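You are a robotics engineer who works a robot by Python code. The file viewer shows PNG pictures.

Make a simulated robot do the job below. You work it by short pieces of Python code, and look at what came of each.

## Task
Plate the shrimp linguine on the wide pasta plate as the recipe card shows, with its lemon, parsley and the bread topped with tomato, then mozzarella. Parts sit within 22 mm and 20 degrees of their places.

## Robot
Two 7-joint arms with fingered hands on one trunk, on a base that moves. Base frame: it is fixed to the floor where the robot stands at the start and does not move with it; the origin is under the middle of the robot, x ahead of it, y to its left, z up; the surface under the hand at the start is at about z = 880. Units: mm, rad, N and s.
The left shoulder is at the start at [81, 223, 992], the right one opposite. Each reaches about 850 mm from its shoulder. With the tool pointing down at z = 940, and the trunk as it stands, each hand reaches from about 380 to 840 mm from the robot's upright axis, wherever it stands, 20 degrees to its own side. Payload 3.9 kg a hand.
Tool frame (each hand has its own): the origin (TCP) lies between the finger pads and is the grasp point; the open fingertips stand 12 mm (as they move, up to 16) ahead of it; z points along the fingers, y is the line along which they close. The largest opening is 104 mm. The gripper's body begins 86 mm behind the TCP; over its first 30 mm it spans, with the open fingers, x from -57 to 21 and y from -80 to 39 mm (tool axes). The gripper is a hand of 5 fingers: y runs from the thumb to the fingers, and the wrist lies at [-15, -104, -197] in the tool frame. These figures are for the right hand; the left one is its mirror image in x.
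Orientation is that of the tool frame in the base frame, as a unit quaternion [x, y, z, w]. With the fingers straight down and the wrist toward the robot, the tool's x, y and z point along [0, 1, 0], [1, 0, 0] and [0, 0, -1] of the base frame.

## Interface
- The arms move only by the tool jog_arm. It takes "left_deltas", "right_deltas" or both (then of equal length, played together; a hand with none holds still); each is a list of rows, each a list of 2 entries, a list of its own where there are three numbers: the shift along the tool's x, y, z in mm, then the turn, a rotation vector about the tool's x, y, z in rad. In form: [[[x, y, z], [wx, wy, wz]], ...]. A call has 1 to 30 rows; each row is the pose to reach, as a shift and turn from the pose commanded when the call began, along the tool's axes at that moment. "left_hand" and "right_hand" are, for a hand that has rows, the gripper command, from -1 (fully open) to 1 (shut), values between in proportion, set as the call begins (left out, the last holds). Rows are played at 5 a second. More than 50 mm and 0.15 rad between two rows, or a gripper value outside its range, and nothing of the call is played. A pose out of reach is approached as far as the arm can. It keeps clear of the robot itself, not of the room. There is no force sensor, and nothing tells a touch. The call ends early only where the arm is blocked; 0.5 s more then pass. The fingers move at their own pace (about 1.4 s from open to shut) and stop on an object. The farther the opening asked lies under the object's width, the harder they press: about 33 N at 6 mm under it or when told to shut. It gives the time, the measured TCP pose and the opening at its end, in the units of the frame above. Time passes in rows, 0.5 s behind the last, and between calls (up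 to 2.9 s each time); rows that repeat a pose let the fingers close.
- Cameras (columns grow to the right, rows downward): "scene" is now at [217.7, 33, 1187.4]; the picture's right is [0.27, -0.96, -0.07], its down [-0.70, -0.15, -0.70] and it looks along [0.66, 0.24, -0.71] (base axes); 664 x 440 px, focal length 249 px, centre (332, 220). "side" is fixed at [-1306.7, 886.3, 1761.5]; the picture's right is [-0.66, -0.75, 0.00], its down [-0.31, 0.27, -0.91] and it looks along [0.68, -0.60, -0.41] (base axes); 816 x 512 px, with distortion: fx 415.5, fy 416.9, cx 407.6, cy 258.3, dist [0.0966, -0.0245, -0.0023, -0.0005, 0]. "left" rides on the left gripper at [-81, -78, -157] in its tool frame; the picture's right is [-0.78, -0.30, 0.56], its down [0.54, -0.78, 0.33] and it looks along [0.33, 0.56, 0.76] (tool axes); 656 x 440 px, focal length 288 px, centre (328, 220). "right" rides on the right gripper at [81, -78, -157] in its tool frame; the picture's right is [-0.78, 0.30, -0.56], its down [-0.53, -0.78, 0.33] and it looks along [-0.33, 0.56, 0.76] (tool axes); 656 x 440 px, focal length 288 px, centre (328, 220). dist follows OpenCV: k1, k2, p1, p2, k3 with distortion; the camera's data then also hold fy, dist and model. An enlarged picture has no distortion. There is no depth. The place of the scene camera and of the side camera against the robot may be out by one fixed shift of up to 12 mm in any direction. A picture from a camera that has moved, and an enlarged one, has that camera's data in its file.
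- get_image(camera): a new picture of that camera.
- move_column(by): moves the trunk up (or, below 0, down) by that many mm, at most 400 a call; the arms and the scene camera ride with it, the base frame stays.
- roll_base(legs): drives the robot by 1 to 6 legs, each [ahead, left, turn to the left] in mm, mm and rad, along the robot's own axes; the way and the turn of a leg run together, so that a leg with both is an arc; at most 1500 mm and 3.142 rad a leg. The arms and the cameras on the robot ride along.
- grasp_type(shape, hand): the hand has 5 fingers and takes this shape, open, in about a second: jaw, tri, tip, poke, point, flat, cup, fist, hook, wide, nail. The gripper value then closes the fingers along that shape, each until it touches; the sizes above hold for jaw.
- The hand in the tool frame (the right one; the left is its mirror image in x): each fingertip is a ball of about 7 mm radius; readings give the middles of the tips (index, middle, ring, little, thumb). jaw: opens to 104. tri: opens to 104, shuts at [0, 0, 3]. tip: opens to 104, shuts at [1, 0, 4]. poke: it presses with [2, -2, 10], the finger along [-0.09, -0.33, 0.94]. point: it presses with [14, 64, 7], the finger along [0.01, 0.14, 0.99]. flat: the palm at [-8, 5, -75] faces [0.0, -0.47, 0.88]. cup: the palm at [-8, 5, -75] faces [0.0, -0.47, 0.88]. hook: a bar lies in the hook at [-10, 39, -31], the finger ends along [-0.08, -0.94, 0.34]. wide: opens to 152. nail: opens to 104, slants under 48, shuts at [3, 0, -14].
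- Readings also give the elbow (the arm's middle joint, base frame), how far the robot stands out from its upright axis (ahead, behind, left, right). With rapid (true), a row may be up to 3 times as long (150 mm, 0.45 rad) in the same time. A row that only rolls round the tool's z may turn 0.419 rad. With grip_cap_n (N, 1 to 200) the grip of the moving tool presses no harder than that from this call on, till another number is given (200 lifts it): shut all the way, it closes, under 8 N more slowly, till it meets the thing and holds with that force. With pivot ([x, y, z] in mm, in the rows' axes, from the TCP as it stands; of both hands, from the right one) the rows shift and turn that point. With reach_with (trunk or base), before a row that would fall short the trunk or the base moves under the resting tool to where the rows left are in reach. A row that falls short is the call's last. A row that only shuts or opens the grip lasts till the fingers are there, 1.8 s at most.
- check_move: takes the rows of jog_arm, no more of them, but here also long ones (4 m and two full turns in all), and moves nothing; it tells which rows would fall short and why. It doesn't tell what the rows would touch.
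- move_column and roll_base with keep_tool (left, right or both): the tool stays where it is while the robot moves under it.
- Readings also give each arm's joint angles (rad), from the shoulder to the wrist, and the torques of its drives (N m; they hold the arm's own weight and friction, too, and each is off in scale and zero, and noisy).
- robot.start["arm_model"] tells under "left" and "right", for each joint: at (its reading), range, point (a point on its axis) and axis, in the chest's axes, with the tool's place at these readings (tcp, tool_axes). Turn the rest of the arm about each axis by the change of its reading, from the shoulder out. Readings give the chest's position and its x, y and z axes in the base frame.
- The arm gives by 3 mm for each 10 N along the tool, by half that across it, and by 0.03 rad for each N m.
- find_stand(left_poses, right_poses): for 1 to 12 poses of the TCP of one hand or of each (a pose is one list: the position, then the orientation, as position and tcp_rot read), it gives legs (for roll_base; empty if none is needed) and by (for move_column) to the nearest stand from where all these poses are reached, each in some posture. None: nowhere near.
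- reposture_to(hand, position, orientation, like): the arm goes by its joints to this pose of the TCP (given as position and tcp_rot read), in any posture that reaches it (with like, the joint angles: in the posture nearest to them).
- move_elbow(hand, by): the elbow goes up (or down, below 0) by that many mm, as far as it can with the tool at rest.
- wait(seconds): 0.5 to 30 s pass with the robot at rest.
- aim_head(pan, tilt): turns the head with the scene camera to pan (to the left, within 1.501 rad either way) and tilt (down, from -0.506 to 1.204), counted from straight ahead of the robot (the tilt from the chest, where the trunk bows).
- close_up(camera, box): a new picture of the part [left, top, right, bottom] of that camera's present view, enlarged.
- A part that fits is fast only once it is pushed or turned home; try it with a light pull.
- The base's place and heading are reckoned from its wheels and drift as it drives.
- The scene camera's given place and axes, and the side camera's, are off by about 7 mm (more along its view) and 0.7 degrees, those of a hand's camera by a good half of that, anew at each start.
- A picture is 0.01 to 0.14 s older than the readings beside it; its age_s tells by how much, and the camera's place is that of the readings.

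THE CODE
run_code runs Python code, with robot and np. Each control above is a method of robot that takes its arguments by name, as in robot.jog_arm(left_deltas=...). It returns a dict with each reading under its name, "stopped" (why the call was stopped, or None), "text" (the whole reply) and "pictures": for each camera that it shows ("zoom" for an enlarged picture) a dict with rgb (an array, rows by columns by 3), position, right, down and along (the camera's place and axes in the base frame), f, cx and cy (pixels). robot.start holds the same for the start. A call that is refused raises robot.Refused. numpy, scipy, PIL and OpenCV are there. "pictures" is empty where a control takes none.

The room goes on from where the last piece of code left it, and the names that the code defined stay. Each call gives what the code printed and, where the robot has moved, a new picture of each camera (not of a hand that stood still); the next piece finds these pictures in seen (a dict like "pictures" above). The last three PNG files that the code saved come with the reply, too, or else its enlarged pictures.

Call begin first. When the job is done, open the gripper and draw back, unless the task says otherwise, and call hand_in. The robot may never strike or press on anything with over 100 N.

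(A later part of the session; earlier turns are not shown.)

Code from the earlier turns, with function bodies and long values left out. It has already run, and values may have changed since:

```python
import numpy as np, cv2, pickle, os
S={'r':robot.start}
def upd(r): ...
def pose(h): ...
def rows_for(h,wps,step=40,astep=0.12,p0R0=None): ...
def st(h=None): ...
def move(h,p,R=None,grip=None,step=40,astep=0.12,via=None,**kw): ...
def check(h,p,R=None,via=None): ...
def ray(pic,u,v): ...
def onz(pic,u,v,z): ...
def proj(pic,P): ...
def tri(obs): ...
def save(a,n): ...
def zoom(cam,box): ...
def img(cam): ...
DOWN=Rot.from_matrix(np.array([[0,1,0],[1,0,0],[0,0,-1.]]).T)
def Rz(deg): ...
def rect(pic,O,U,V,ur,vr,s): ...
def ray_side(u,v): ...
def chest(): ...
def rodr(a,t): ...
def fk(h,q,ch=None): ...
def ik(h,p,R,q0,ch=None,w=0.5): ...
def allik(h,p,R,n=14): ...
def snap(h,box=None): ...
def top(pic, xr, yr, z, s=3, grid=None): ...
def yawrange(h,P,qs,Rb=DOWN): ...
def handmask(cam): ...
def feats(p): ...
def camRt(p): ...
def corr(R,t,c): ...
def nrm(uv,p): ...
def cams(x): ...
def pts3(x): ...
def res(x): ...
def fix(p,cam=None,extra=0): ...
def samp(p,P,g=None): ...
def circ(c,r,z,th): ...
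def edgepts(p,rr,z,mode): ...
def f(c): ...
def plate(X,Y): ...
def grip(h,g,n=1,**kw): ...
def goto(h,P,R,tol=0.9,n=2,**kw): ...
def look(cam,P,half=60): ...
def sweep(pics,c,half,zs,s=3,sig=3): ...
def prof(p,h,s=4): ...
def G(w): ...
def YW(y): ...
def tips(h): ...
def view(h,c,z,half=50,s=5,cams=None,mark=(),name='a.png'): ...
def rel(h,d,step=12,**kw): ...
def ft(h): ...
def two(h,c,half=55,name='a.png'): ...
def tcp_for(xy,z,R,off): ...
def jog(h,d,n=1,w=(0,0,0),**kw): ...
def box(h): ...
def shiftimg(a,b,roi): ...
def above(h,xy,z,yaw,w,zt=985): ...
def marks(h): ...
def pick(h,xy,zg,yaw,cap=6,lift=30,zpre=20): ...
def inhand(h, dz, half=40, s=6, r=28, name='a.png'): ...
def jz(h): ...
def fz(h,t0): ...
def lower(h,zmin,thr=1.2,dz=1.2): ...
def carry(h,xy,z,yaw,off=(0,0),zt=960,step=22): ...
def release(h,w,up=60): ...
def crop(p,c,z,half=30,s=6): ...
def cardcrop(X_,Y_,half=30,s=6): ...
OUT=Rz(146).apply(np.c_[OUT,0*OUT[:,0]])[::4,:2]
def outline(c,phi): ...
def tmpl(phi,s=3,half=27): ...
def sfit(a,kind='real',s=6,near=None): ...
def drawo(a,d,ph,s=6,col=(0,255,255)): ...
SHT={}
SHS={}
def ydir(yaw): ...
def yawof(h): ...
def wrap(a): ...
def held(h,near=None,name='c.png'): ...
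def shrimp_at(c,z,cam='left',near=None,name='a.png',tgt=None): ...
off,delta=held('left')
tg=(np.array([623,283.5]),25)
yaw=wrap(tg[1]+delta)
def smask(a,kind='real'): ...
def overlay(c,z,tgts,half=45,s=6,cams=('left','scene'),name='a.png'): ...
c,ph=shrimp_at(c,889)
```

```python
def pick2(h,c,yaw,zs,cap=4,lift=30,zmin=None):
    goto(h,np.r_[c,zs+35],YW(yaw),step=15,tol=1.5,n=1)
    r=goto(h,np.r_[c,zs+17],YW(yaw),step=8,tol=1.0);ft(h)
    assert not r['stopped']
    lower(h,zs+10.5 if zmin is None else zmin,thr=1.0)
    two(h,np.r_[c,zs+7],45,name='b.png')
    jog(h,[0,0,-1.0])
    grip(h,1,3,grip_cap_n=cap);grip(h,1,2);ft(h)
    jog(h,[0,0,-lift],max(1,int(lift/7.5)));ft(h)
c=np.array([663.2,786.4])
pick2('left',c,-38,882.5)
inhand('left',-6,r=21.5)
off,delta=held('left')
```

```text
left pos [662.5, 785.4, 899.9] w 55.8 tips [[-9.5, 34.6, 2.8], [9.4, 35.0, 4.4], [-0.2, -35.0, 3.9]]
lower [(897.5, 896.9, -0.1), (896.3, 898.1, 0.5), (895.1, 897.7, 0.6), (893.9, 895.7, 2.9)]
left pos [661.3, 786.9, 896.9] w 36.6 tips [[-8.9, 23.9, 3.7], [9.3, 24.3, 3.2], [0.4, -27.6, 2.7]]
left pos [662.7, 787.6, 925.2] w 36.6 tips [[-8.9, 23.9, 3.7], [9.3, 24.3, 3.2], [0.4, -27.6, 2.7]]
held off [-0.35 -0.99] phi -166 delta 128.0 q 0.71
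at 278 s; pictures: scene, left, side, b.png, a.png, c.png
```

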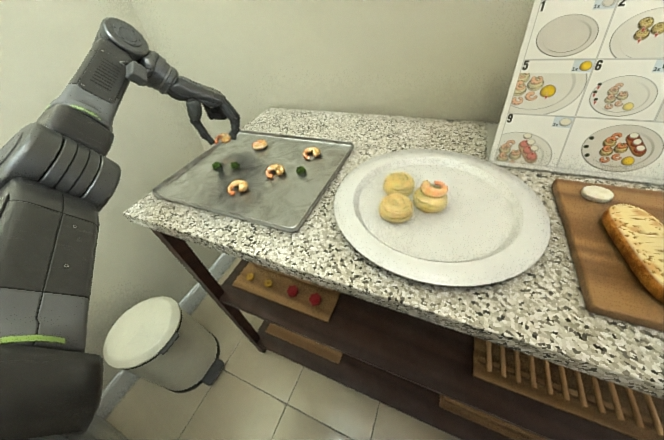

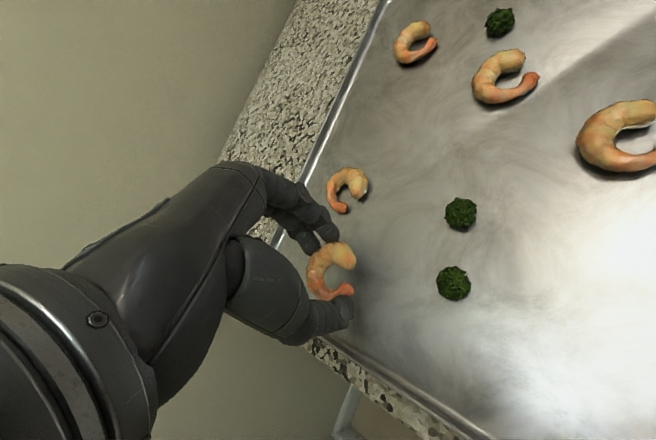

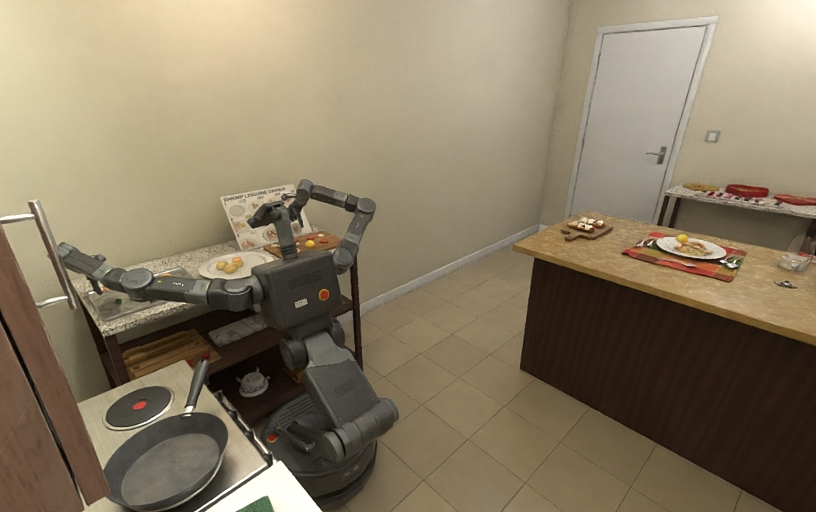

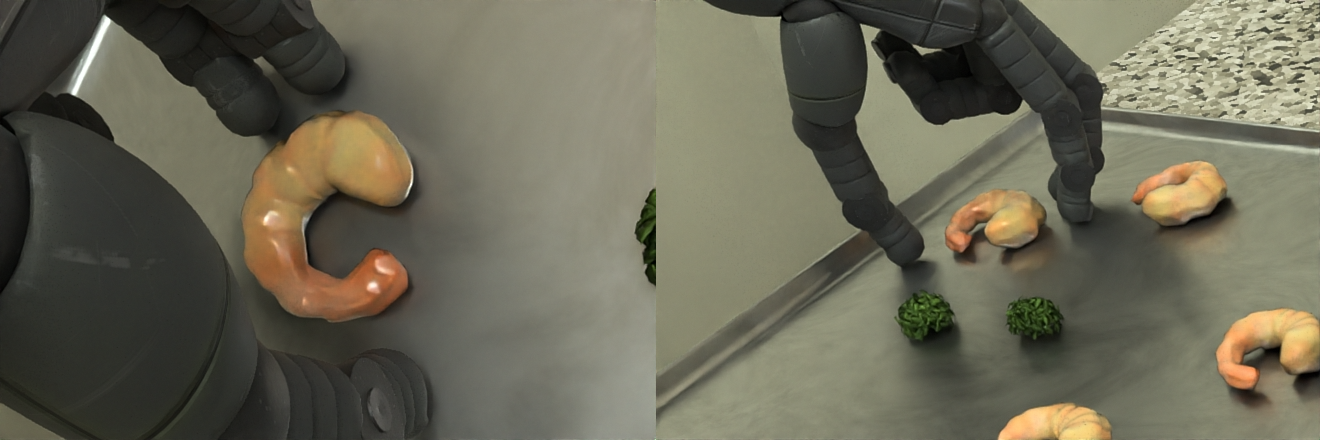

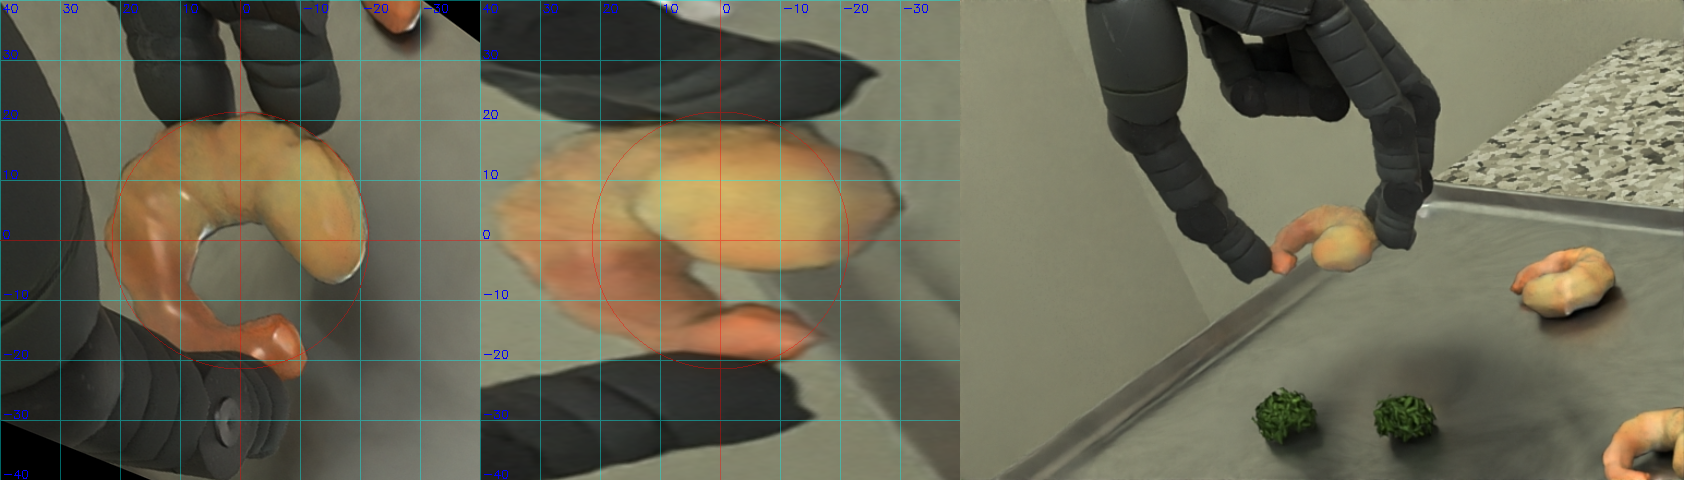

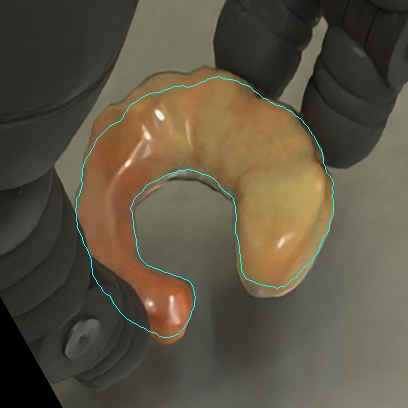

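```python
tg=(np.array([642,342.5]),-115)
yaw=wrap(tg[1]+delta);print(yaw)
carry('left',tg[0],934,yaw,off,zt=965)
off2,delta2=held('left',near=tg[1])
lower('left',923,thr=0.8,dz=1.0)
two('left',np.r_[tg[0],920],45,name='b.png');
```

```text
12.95102326059748
left pos [642.7, 345.3, 934.2] w 37.1 tips [[-8.9, 23.9, 3.7], [9.4, 24.3, 3.1], [0.4, -27.6, 2.7]]
held off [ 2.17 -0.53] phi -124 delta 136.9 q 0.43
lower [(932.2, 935.0, -0.0), (931.2, 931.4, -0.2), (930.2, 932.0, 0.0), (929.2, 929.5, 0.0), (928.2, 928.3, -0.1), (927.2, 928.3, 0.2), (926.2, 925.7, -0.0), (925.2, 925.7, 0.3), (924.2, 925.7, 2.1)]
at 291 s; pictures: scene, left, side, c.png, b.png
```

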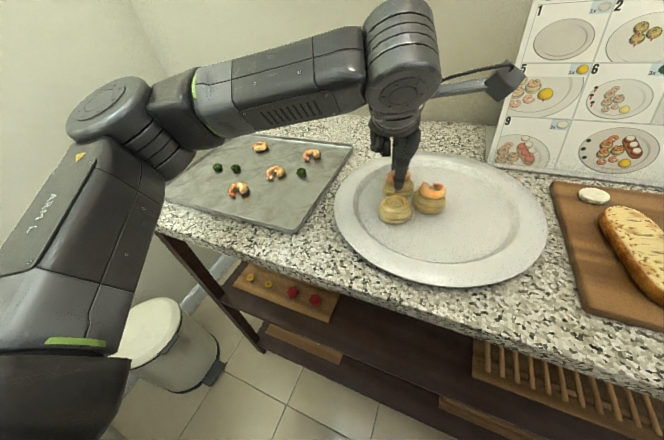

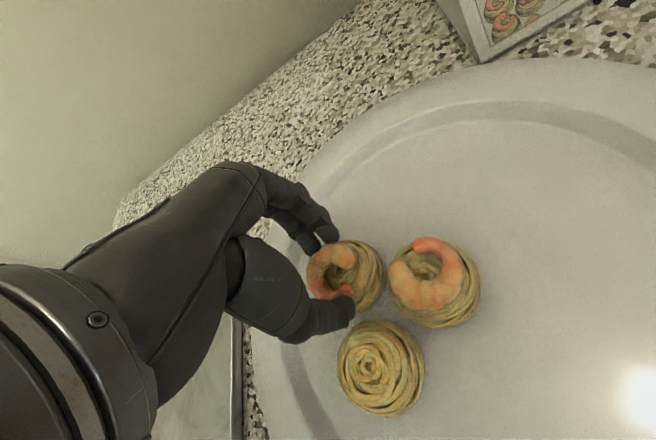

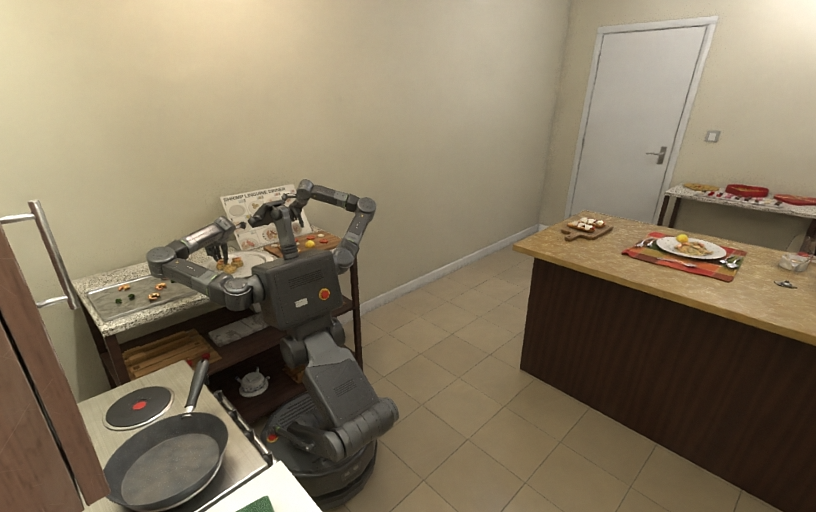

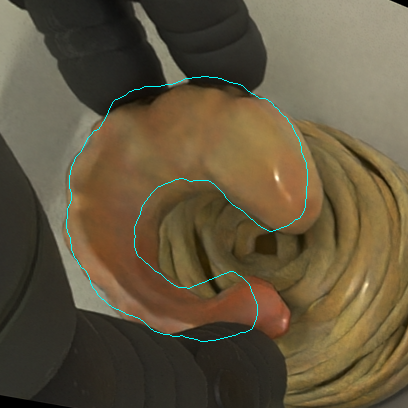

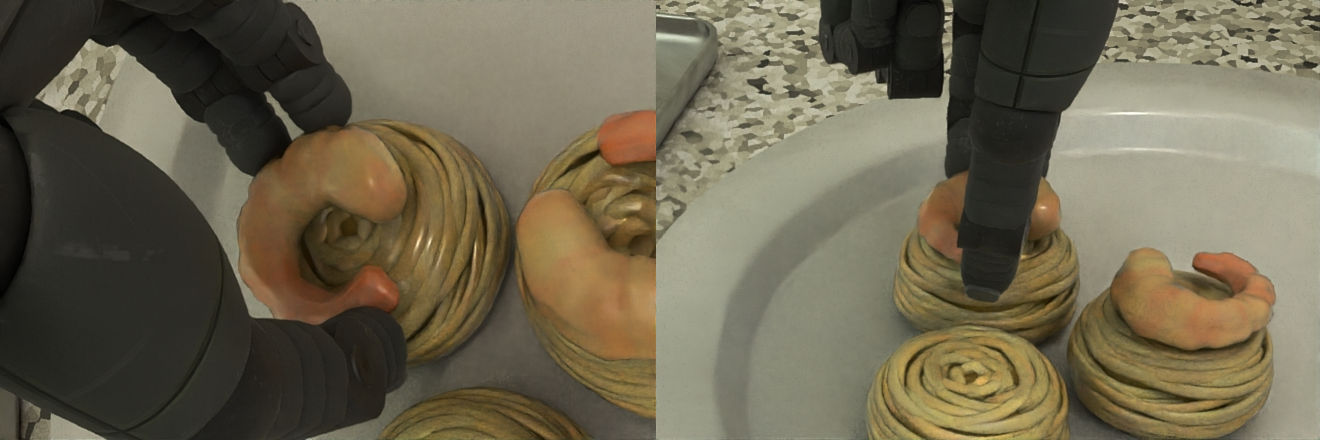

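```python
jog('left',[0,0,-0.7])
release('left',54,60);upd(robot.wait(seconds=0.5))
overlay(tg[0],920,[tg],name='b.png')
above('left',SHS['A'][0],960,-38,55,zt=985)
c,ph=shrimp_at(SHS['A'][0],889)
```

```text
left pos [642.6, 343.0, 925.5] w 54.3 tips [[-8.9, 33.4, 3.4], [9.6, 34.0, 3.7], [-0.5, -35.1, 2.4]]
left pos [708.1, 565.4, 961.6] w 54.4 tips [[-8.9, 33.4, 3.4], [9.6, 34.0, 3.7], [-0.5, -35.1, 2.4]]
shrimp [708.67 566.  ] -146 0.88
at 300 s; pictures: scene, left, side, b.png, a.png
```

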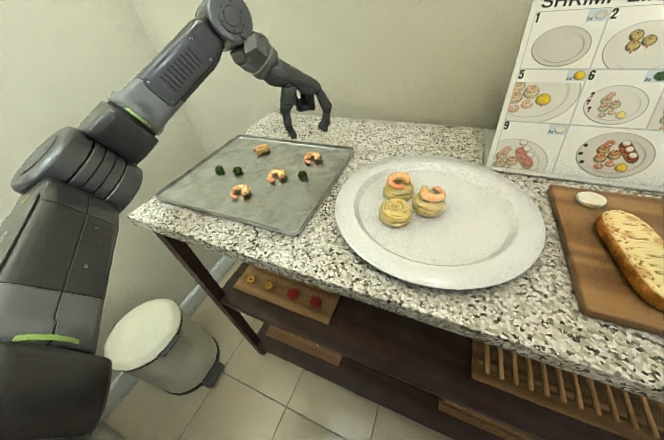

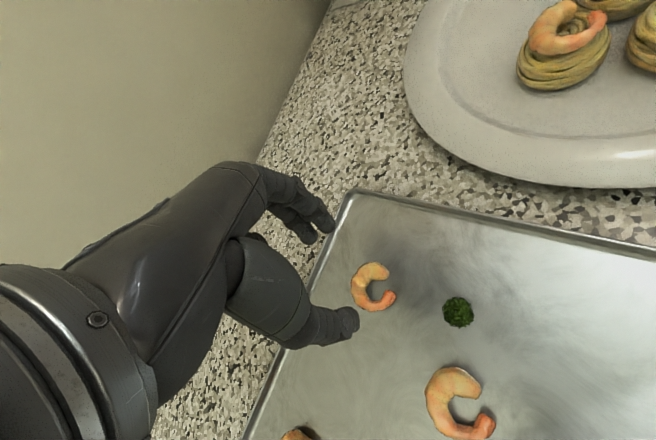

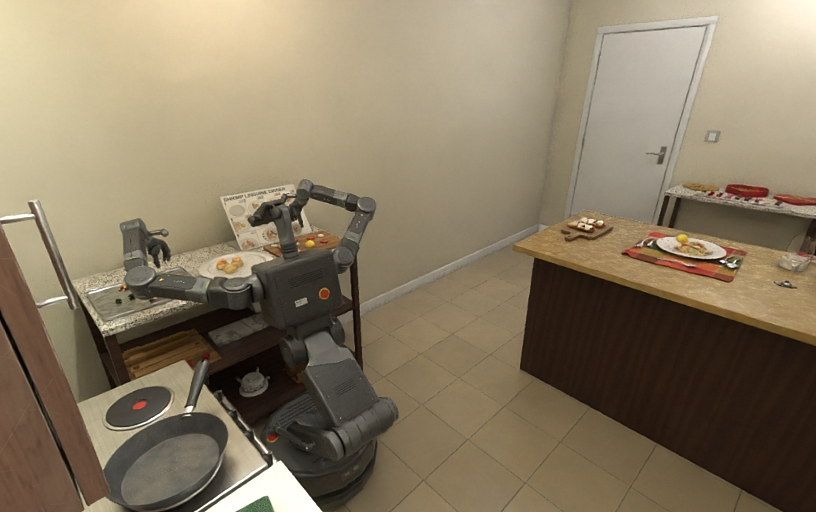

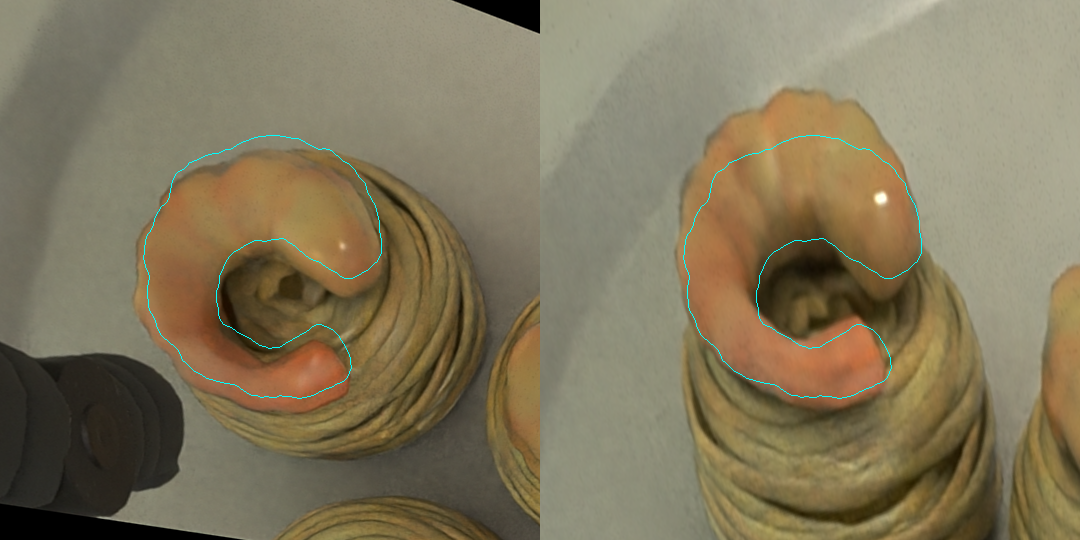

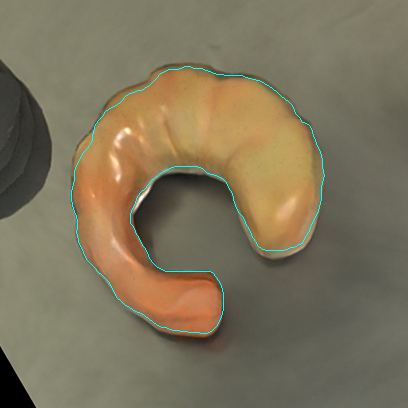

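```python
move('right',[560,-170,1060],DOWN)
pick2('left',np.array([708.3,565.6]),-38,882.5)
inhand('left',-6,r=21.5)
off,delta=held('left')
tg=(np.array([580.3,329.3]),-45);yaw=wrap(tg[1]+delta);print(yaw)
check('left',np.r_[tg[0],925],YW(yaw),via=[(np.r_[708,565,965],YW(-38)),(np.r_[tg[0],965],YW(yaw))]);
```

```text
left pos [710.5, 564.0, 898.5] w 54.4 tips [[-8.9, 33.4, 3.4], [9.6, 34.0, 3.7], [-0.5, -35.1, 2.4]]
lower [(896.1, 897.5, 0.3), (894.9, 896.2, 1.5)]
left pos [710.4, 565.1, 895.6] w 34.3 tips [[-8.6, 22.4, 3.1], [8.9, 22.9, 4.0], [-0.1, -27.5, 2.6]]
left pos [710.4, 565.5, 926.3] w 34.6 tips [[-8.6, 22.4, 3.1], [8.9, 22.9, 4.0], [-0.1, -27.5, 2.6]]
held off [-0.3  -1.46] phi -146 delta 108.0 q 0.74
62.952002128916206
every row is in reach
left fingertips at the last pose, as now bent (base frame): [[599.0, 345.0, 921.0], [583.0, 354.0, 921.0], [555.0, 335.0, 987.0], [544.0, 340.0, 993.0], [568.0, 304.0, 922.0]]
at 312 s; pictures: scene, right, left, side, b.png, a.png, c.png
```

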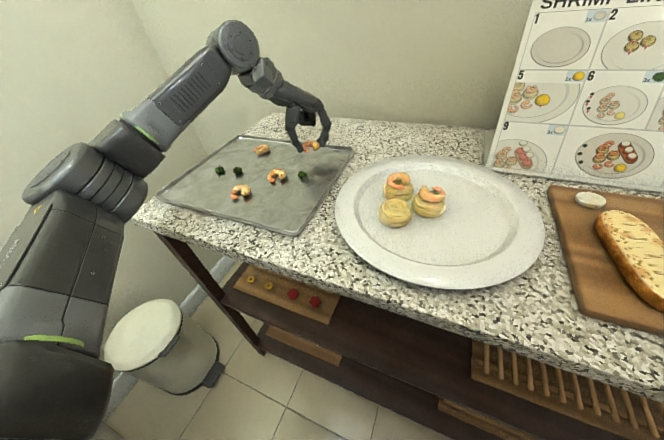

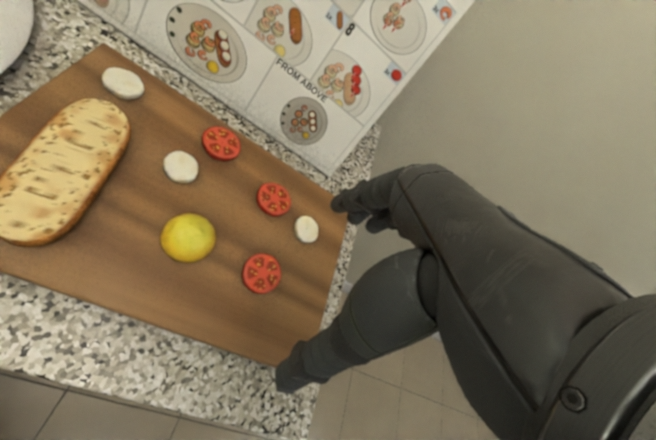

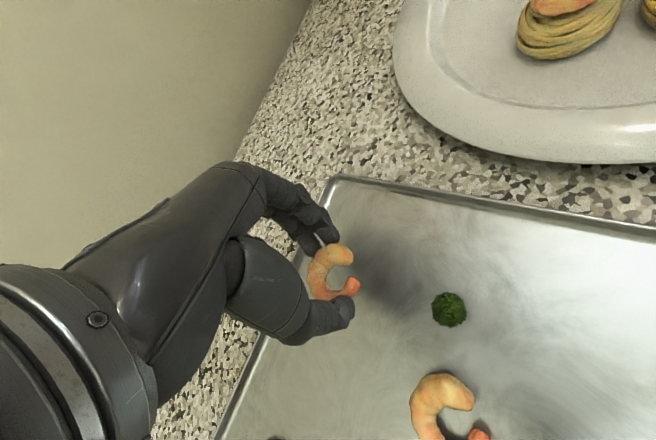

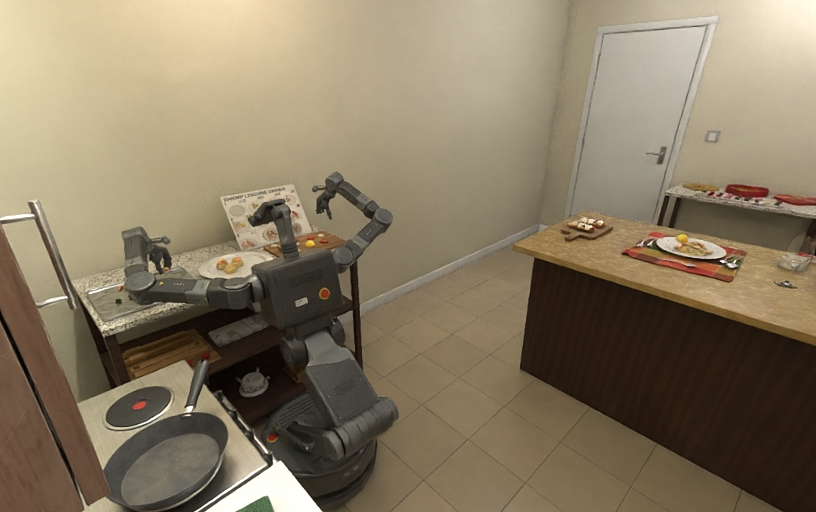

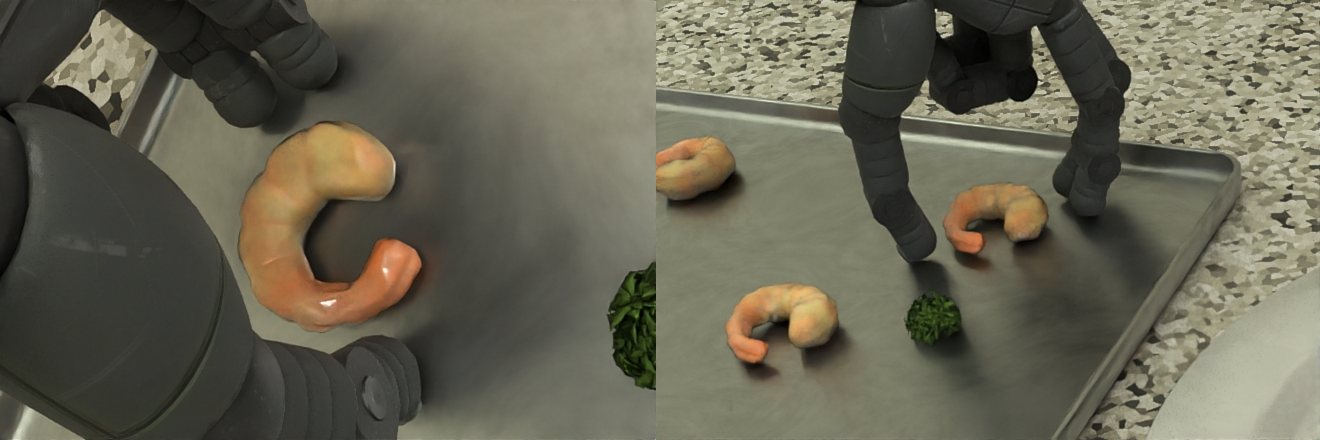

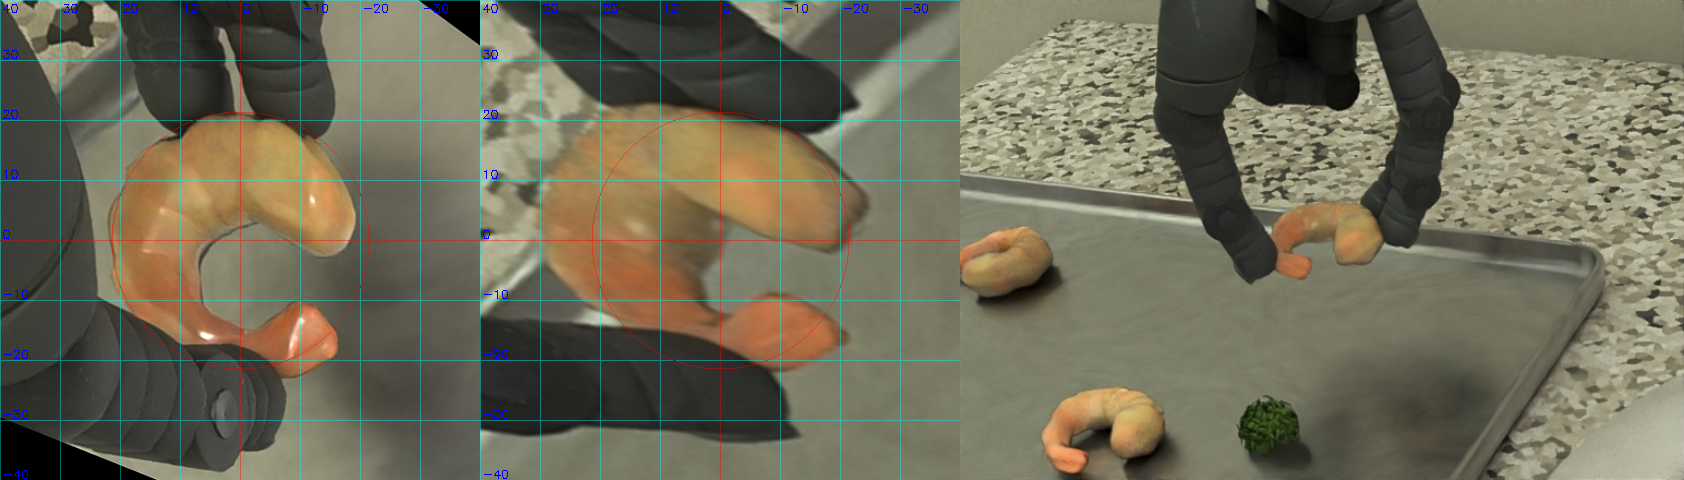

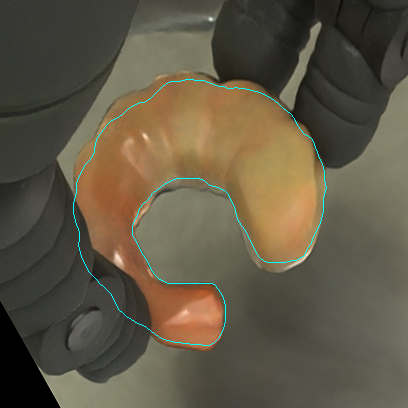

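```python
def hbox(h): return snap(h,[280,232,390,306] if h=='left' else [266,232,376,306])['rgb']
h0=hbox('left')
carry('left',tg[0],934,yaw,off,zt=965);st('left')
h1=hbox('left');save(np.hstack([h0,h1]),'c.png')
lower('left',923,thr=0.8,dz=1.0)
two('left',np.r_[tg[0],920],45,name='b.png');
```

```text
left pos [581.5, 330.1, 936.5] w 35.0 tips [[-9.0, 22.2, 4.0], [8.5, 22.5, 3.2], [-0.1, -27.5, 2.6]]
left [581.5, 330.1, 936.5] [0.234, 0.972, 0.004, -0.001] w 35.0 J [2.496, 0.258, -1.977, 1.674, 1.735, -1.791, 2.299] elb [395.2, 515.1, 1187.5]
stopped None t 320.0
lower [(934.5, 934.7, 0.3), (933.5, 932.0, 0.1), (932.5, 932.1, 0.7), (931.5, 931.8, 0.8), (930.5, 930.1, 0.6), (929.5, 928.9, 0.5), (928.5, 927.5, 0.4), (927.5, 927.5, 0.4), (926.5, 926.3, 1.1)]
at 325 s; pictures: scene, left, side, c.png, b.png
```

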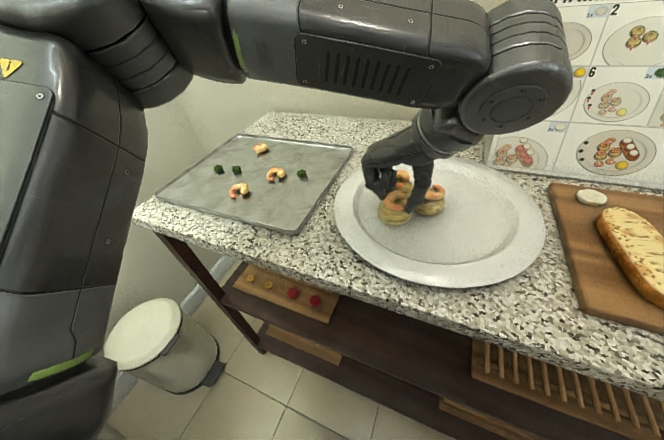

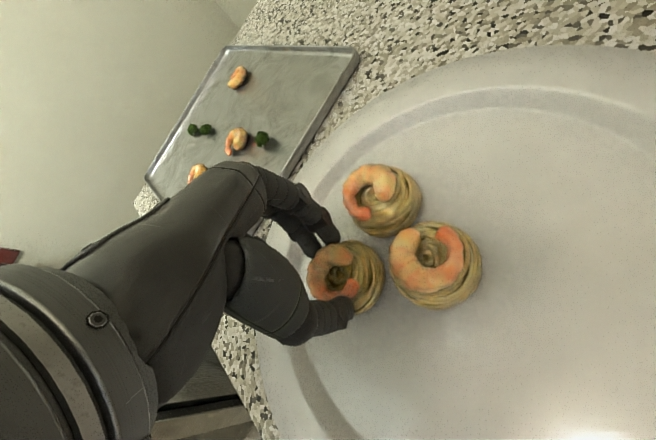

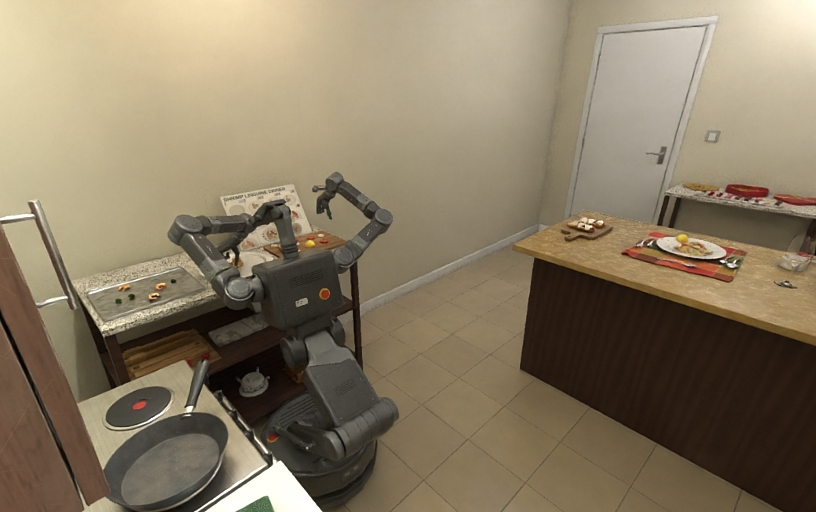

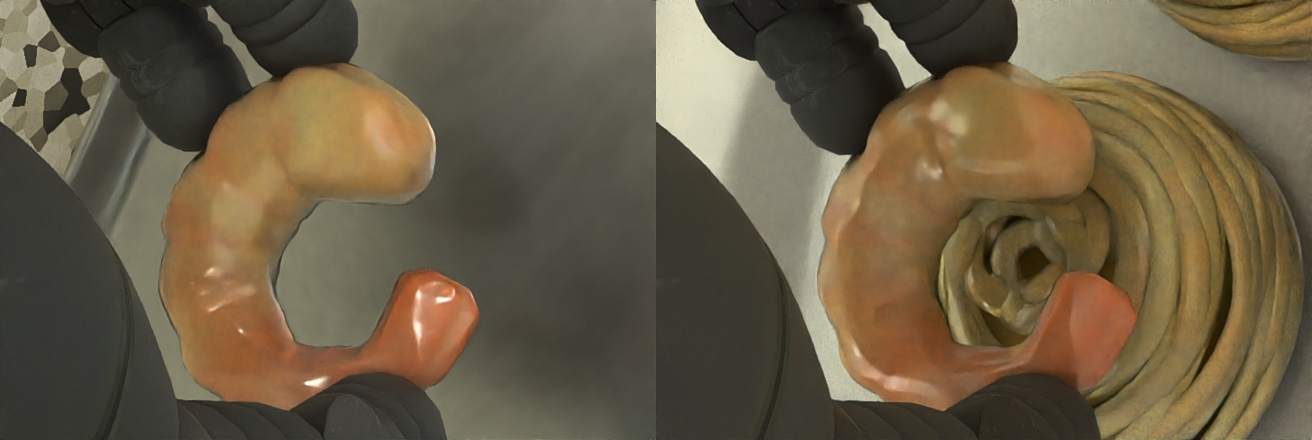

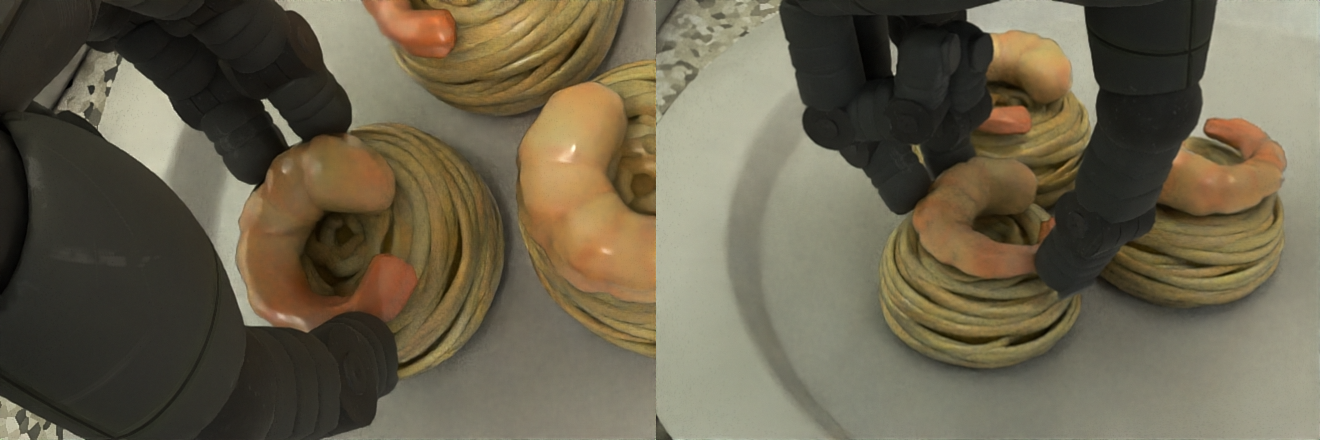

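```python
release('left',52,60);upd(robot.wait(seconds=0.5))
overlay(tg[0],920,[tg],name='b.png')
move('left',[600,480,985],YW(-10),step=35)
rr=check('left',np.r_[SHS['B'][0],895],YW(-90),via=[(np.r_[SHS['B'][0],985],YW(-90))])
if 'every row is in reach' in rr['text']:
    above('left',SHS['B'][0],960,-90,54,zt=985);st('left')
    c,ph=shrimp_at(SHS['B'][0],889)
```

```text
left pos [579.4, 330.1, 926.1] w 51.6 tips [[-8.6, 32.0, 4.4], [9.3, 32.7, 4.6], [-0.4, -34.7, 3.3]]
every row is in reach
left fingertips at the last pose, as now bent (base frame): [[611.0, 576.0, 891.0], [629.0, 575.0, 891.0], [645.0, 615.0, 950.0], [656.0, 616.0, 957.0], [620.0, 642.0, 892.0]]
left pos [616.3, 607.8, 960.5] w 53.8 tips [[-8.0, 34.1, 4.0], [8.6, 34.2, 4.2], [-0.5, -35.3, 3.2]]
left [616.3, 607.8, 960.5] [1.0, -0.001, 0.001, -0.001] w 53.8 J [2.173, 0.92, -1.635, 0.942, 2.281, -1.798, -1.374] elb [342.4, 697.7, 1067.8]
stopped None t 337.5
shrimp [619. 607.] -146 0.85
at 337 s; pictures: scene, left, side, b.png, a.png
```

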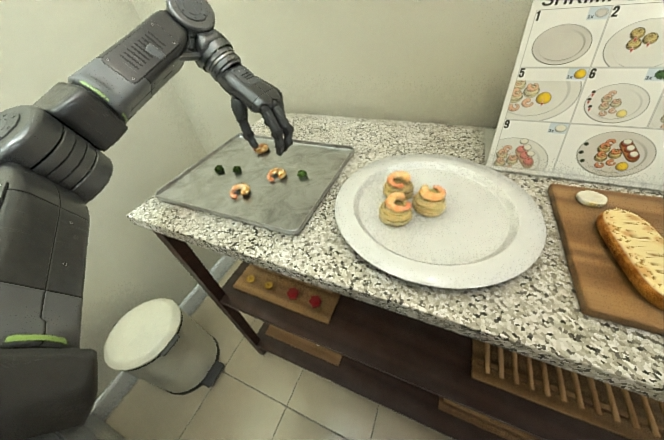

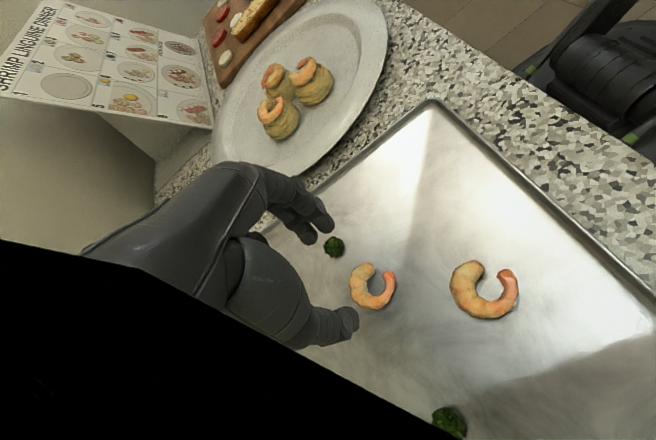

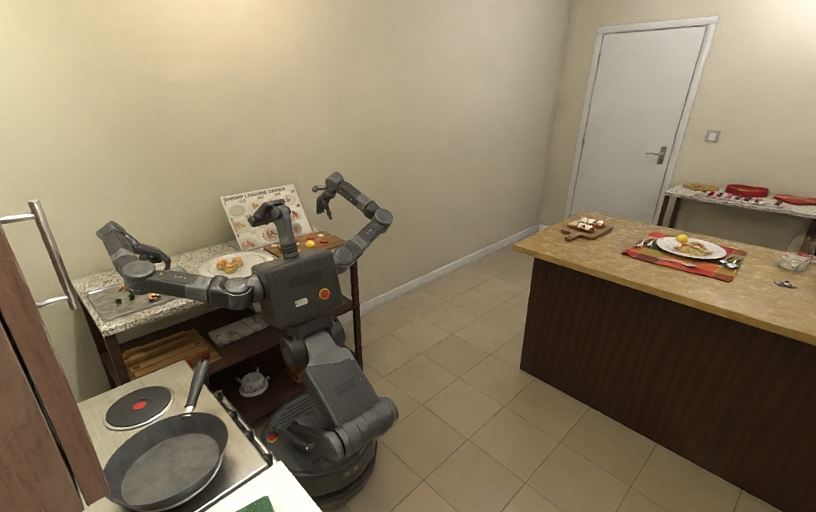

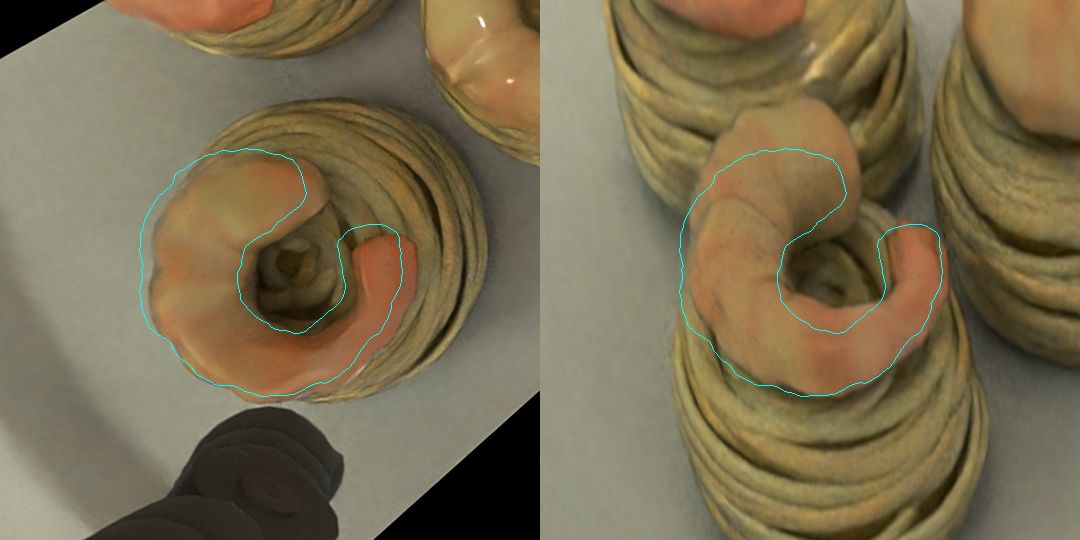

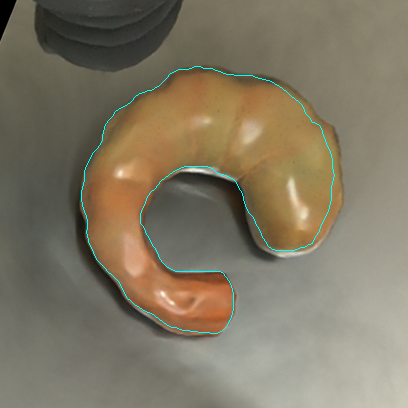

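```python
print(S['r']['left_joint torques'])
def camclear(h,q=None):
    q=np.array(S['r'][h+'_joint angles']) if q is None else q
    p,R,pts=fk(h,q);c=p+R.apply([-81 if h=='left' else 81,-78,-157]);a,b=pts[3],pts[5]
    t=np.clip((c-a)@(b-a)/((b-a)@(b-a)),0,1);return np.linalg.norm(a+t*(b-a)-c)
print('clear',camclear('left'))
goto('left',np.r_[SHS['B'][0],960],YW(-45));print(S['r']['left_joint torques'],camclear('left'))
q0=np.array(S['r']['left_joint angles'])
for nm,P,ys in [('B',(618,608,896),(-45,-55,-65,-75)),('T1',(697,335,899),(-50,-60,-70,-80,-90,-100)),('T3',(530,311,899),(-80,-90,-106,60,86)),('T2',(564,272,899),(-46,))]:
    q=q0.copy()
    for y in ys:
        q,e=ik('left',np.array(P),YW(y),q);print(nm,y,round(e,1),round(camclear('left',q)),fk('left',q)[2][3])
```

```text
[14.28, -3.51, 5.42, -0.11, 0.71, 0.23, 0.08]
clear 23.522212647630223
[12.15, -4.12, 6.78, -0.47, 0.3, 0.72, 0.07] 98.0391982131001
B -45 0.0 100 [ 261.65  749.15 1040.94]
B -55 0.0 90 [ 274.68  743.53 1041.13]
B -65 0.0 76 [ 290.    735.99 1041.65]
B -75 0.0 60 [ 306.94  726.39 1042.45]
T1 -50 0.0 107 [ 408.83  618.16 1077.75]
T1 -60 0.0 106 [ 415.53  612.51 1065.57]
T1 -70 0.0 99 [ 423.55  602.11 1056.14]
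T1 -80 0.0 87 [ 432.46  587.04 1049.62]
T1 -90 0.0 70 [ 441.75  567.14 1045.89]
T1 -100 0.0 50 [ 450.83  541.71 1044.68]
T3 -80 0.0 106 [ 366.69  672.82 1072.59]
T3 -90 0.0 101 [ 376.45  665.28 1064.03]
T3 -106 0.0 85 [ 393.72  647.85 1054.13]
T3 60 0.0 107 [ 386.74  498.08 1209.74]
T3 86 0.0 107 [ 396.29  468.65 1203.26]
T2 -46 0.0 107 [ 390.09  639.04 1090.52]
at 340 s; pictures: scene, left, side
```

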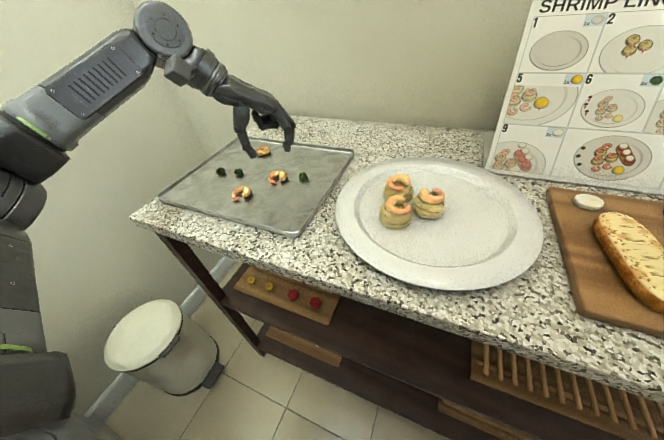

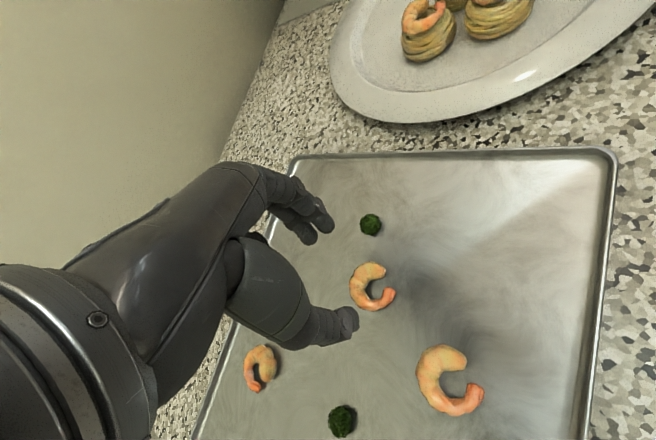

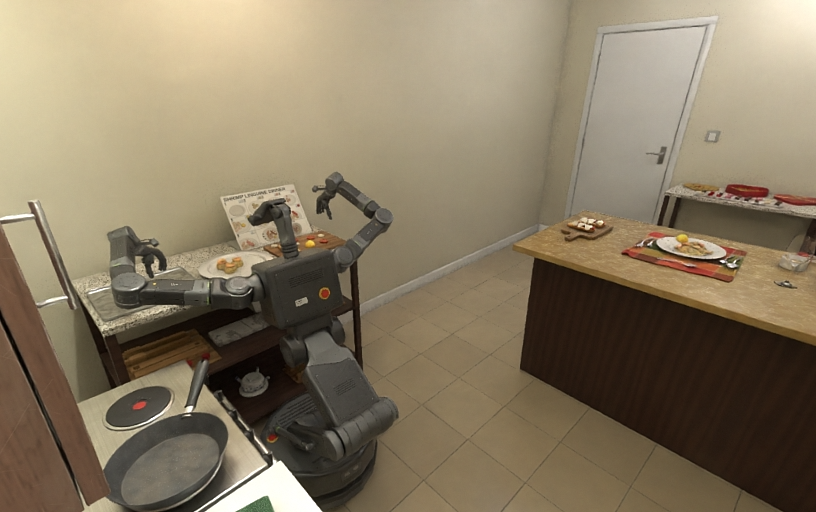

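```python
from scipy.spatial import cKDTree
OD=np.concatenate([np.linspace(OUT[i],OUT[(i+1)%len(OUT)],3,endpoint=False) for i in range(len(OUT))])
def contacts(delta):
    o=Rz(-delta).apply(np.c_[OD,0*OD[:,0]])[:,:2];t=cKDTree(o);res=[]
    for lat,sg in((9,1),(-9,1),(0,-1)):
        for y in np.arange(40,-10,-0.25):
            d,i=t.query([sg*y,lat])
            if d<7: n=np.array([sg*y,lat])-o[i];res.append((float(y),round(np.degrees(np.arctan2(n[1],sg*n[0])))));break
        else: res.append(None)
    return res
for d in list(range(-30,70,10))+[-132,-150,156,180]: print(d,contacts(d))
obs={'N1':((642,343.3),28),'N2':((622.8,283.8),28),'N3':((579.5,330.3),28)}
def clear(c,yaw,ob,w=50):
    out=[]
    for lat,y,r in((9,w/2+7,7.5),(-9,w/2+7,7.5),(0,-w/2-8,9),(0,-w/2-14,10)):
        P=np.array(c)+y*ydir(yaw)+lat*ydir(yaw+90)
        out.append(round(min(np.linalg.norm(P-o)-r-ro for o,ro in ob),1))
    return out
for y in(-55,-65,-75,-85): print('T1',y,clear(SHT['T1'][0],y,obs.values()))
for y in(-65,-55,-45,-35,-25): print('T2',y,clear(SHT['T2'][0],y,obs.values()))
for y in(-115,-110,-105,-100,-95): print('T3',y,clear(SHT['T3'][0],y,list(obs.values())+[(SHT['T2'][0],22)]))
```

```text
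-30 [(22.25, 69), (27.5, -18), (29.0, 5)]
-20 [(18.0, -15), (27.5, -20), (29.25, -4)]
-10 [(20.25, -21), (27.5, -9), (28.0, -20)]
0 [(22.5, 1), (26.0, 7), (28.0, -3)]
10 [(24.0, 12), (23.5, 18), (28.25, 0)]
20 [(24.5, 19), (20.25, 28), (28.0, -3)]
30 [(25.5, 12), (16.75, 27), (27.5, 10)]
40 [(26.0, 3), (21.5, -56), (28.0, 4)]
50 [(27.0, 20), (24.0, -32), (28.0, 7)]
60 [(27.5, 19), (24.5, -22), (27.75, -10)]
-132 [(26.25, 7), (25.75, -33), (27.0, 8)]
-150 [(26.25, 12), (26.75, -19), (25.5, 10)]
156 [(26.25, 17), (26.75, -30), (28.5, -17)]
180 [(26.5, 20), (27.75, -7), (20.0, -56)]
T1 -55 [np.float64(50.4), np.float64(41.4), np.float64(3.9), np.float64(2.6)]
T1 -65 [np.float64(48.2), np.float64(37.4), np.float64(9.7), np.float64(9.4)]
T1 -75 [np.float64(45.3), np.float64(33.0), np.float64(15.4), np.float64(16.0)]
T1 -85 [np.float64(41.9), np.float64(28.1), np.float64(20.9), np.float64(22.3)]
T2 -65 [np.float64(16.8), np.float64(34.0), np.float64(3.8), np.float64(1.2)]
T2 -55 [np.float64(11.0), np.float64(28.8), np.float64(9.4), np.float64(8.0)]
T2 -45 [np.float64(5.3), np.float64(23.3), np.float64(15.2), np.float64(14.8)]
T2 -35 [np.float64(0.0), np.float64(17.6), np.float64(20.9), np.float64(21.4)]
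T2 -25 [np.float64(-4.5), np.float64(11.8), np.float64(26.4), np.float64(27.7)]
T3 -115 [np.float64(10.1), np.float64(27.6), np.float64(-0.3), np.float64(-1.6)]
T3 -110 [np.float64(7.2), np.float64(25.0), np.float64(2.6), np.float64(1.8)]
T3 -105 [np.float64(4.3), np.float64(22.3), np.float64(5.5), np.float64(5.2)]
T3 -100 [np.float64(1.5), np.float64(19.5), np.float64(8.3), np.float64(8.5)]
T3 -95 [np.float64(-1.2), np.float64(16.6), np.float64(11.2), np.float64(11.8)]
at 340 s; pictures: none, as the robot has not moved
```

```python
c=np.array([618.6,607.4])
pick2('left',c,-50,882.5,lift=12)
off,delta=held('left')
goto('left',np.r_[c,903],YW(-8),step=10,astep=0.1)
lower('left',893,thr=1.0)
jog('left',[0,0,-0.7])
release('left',54,45)
goto('left',np.r_[c,945],YW(-49))
c,ph=shrimp_at(c,889)
```

```text
left pos [619.0, 607.3, 899.6] w 53.8 tips [[-8.0, 34.1, 4.0], [8.6, 34.2, 4.2], [-0.5, -35.3, 3.2]]
lower [(897.2, 896.7, 0.1), (896.0, 896.5, 0.2), (894.8, 896.6, 2.6)]
left pos [617.4, 607.1, 896.8] w 34.1 tips [[-8.9, 22.5, 4.3], [8.7, 25.1, 4.1], [0.1, -28.4, 1.8]]
left pos [619.6, 607.0, 908.4] w 34.9 tips [[-9.3, 22.2, 4.0], [8.7, 25.1, 4.1], [0.1, -28.4, 1.8]]
held off [-1.41 -2.47] phi -146 delta 95.8 q 0.67
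lower [(901.0, 901.4, -0.1), (899.8, 899.4, -0.1), (898.6, 897.9, 0.3), (897.4, 896.9, 1.1)]
left pos [618.1, 605.9, 896.7] w 53.7 tips [[-8.2, 33.8, 4.0], [8.2, 34.9, 3.7], [-0.7, -34.9, 2.2]]
shrimp [615.6  606.07] -106 0.84
at 365 s; pictures: scene, left, side, b.png, c.png, a.png
```

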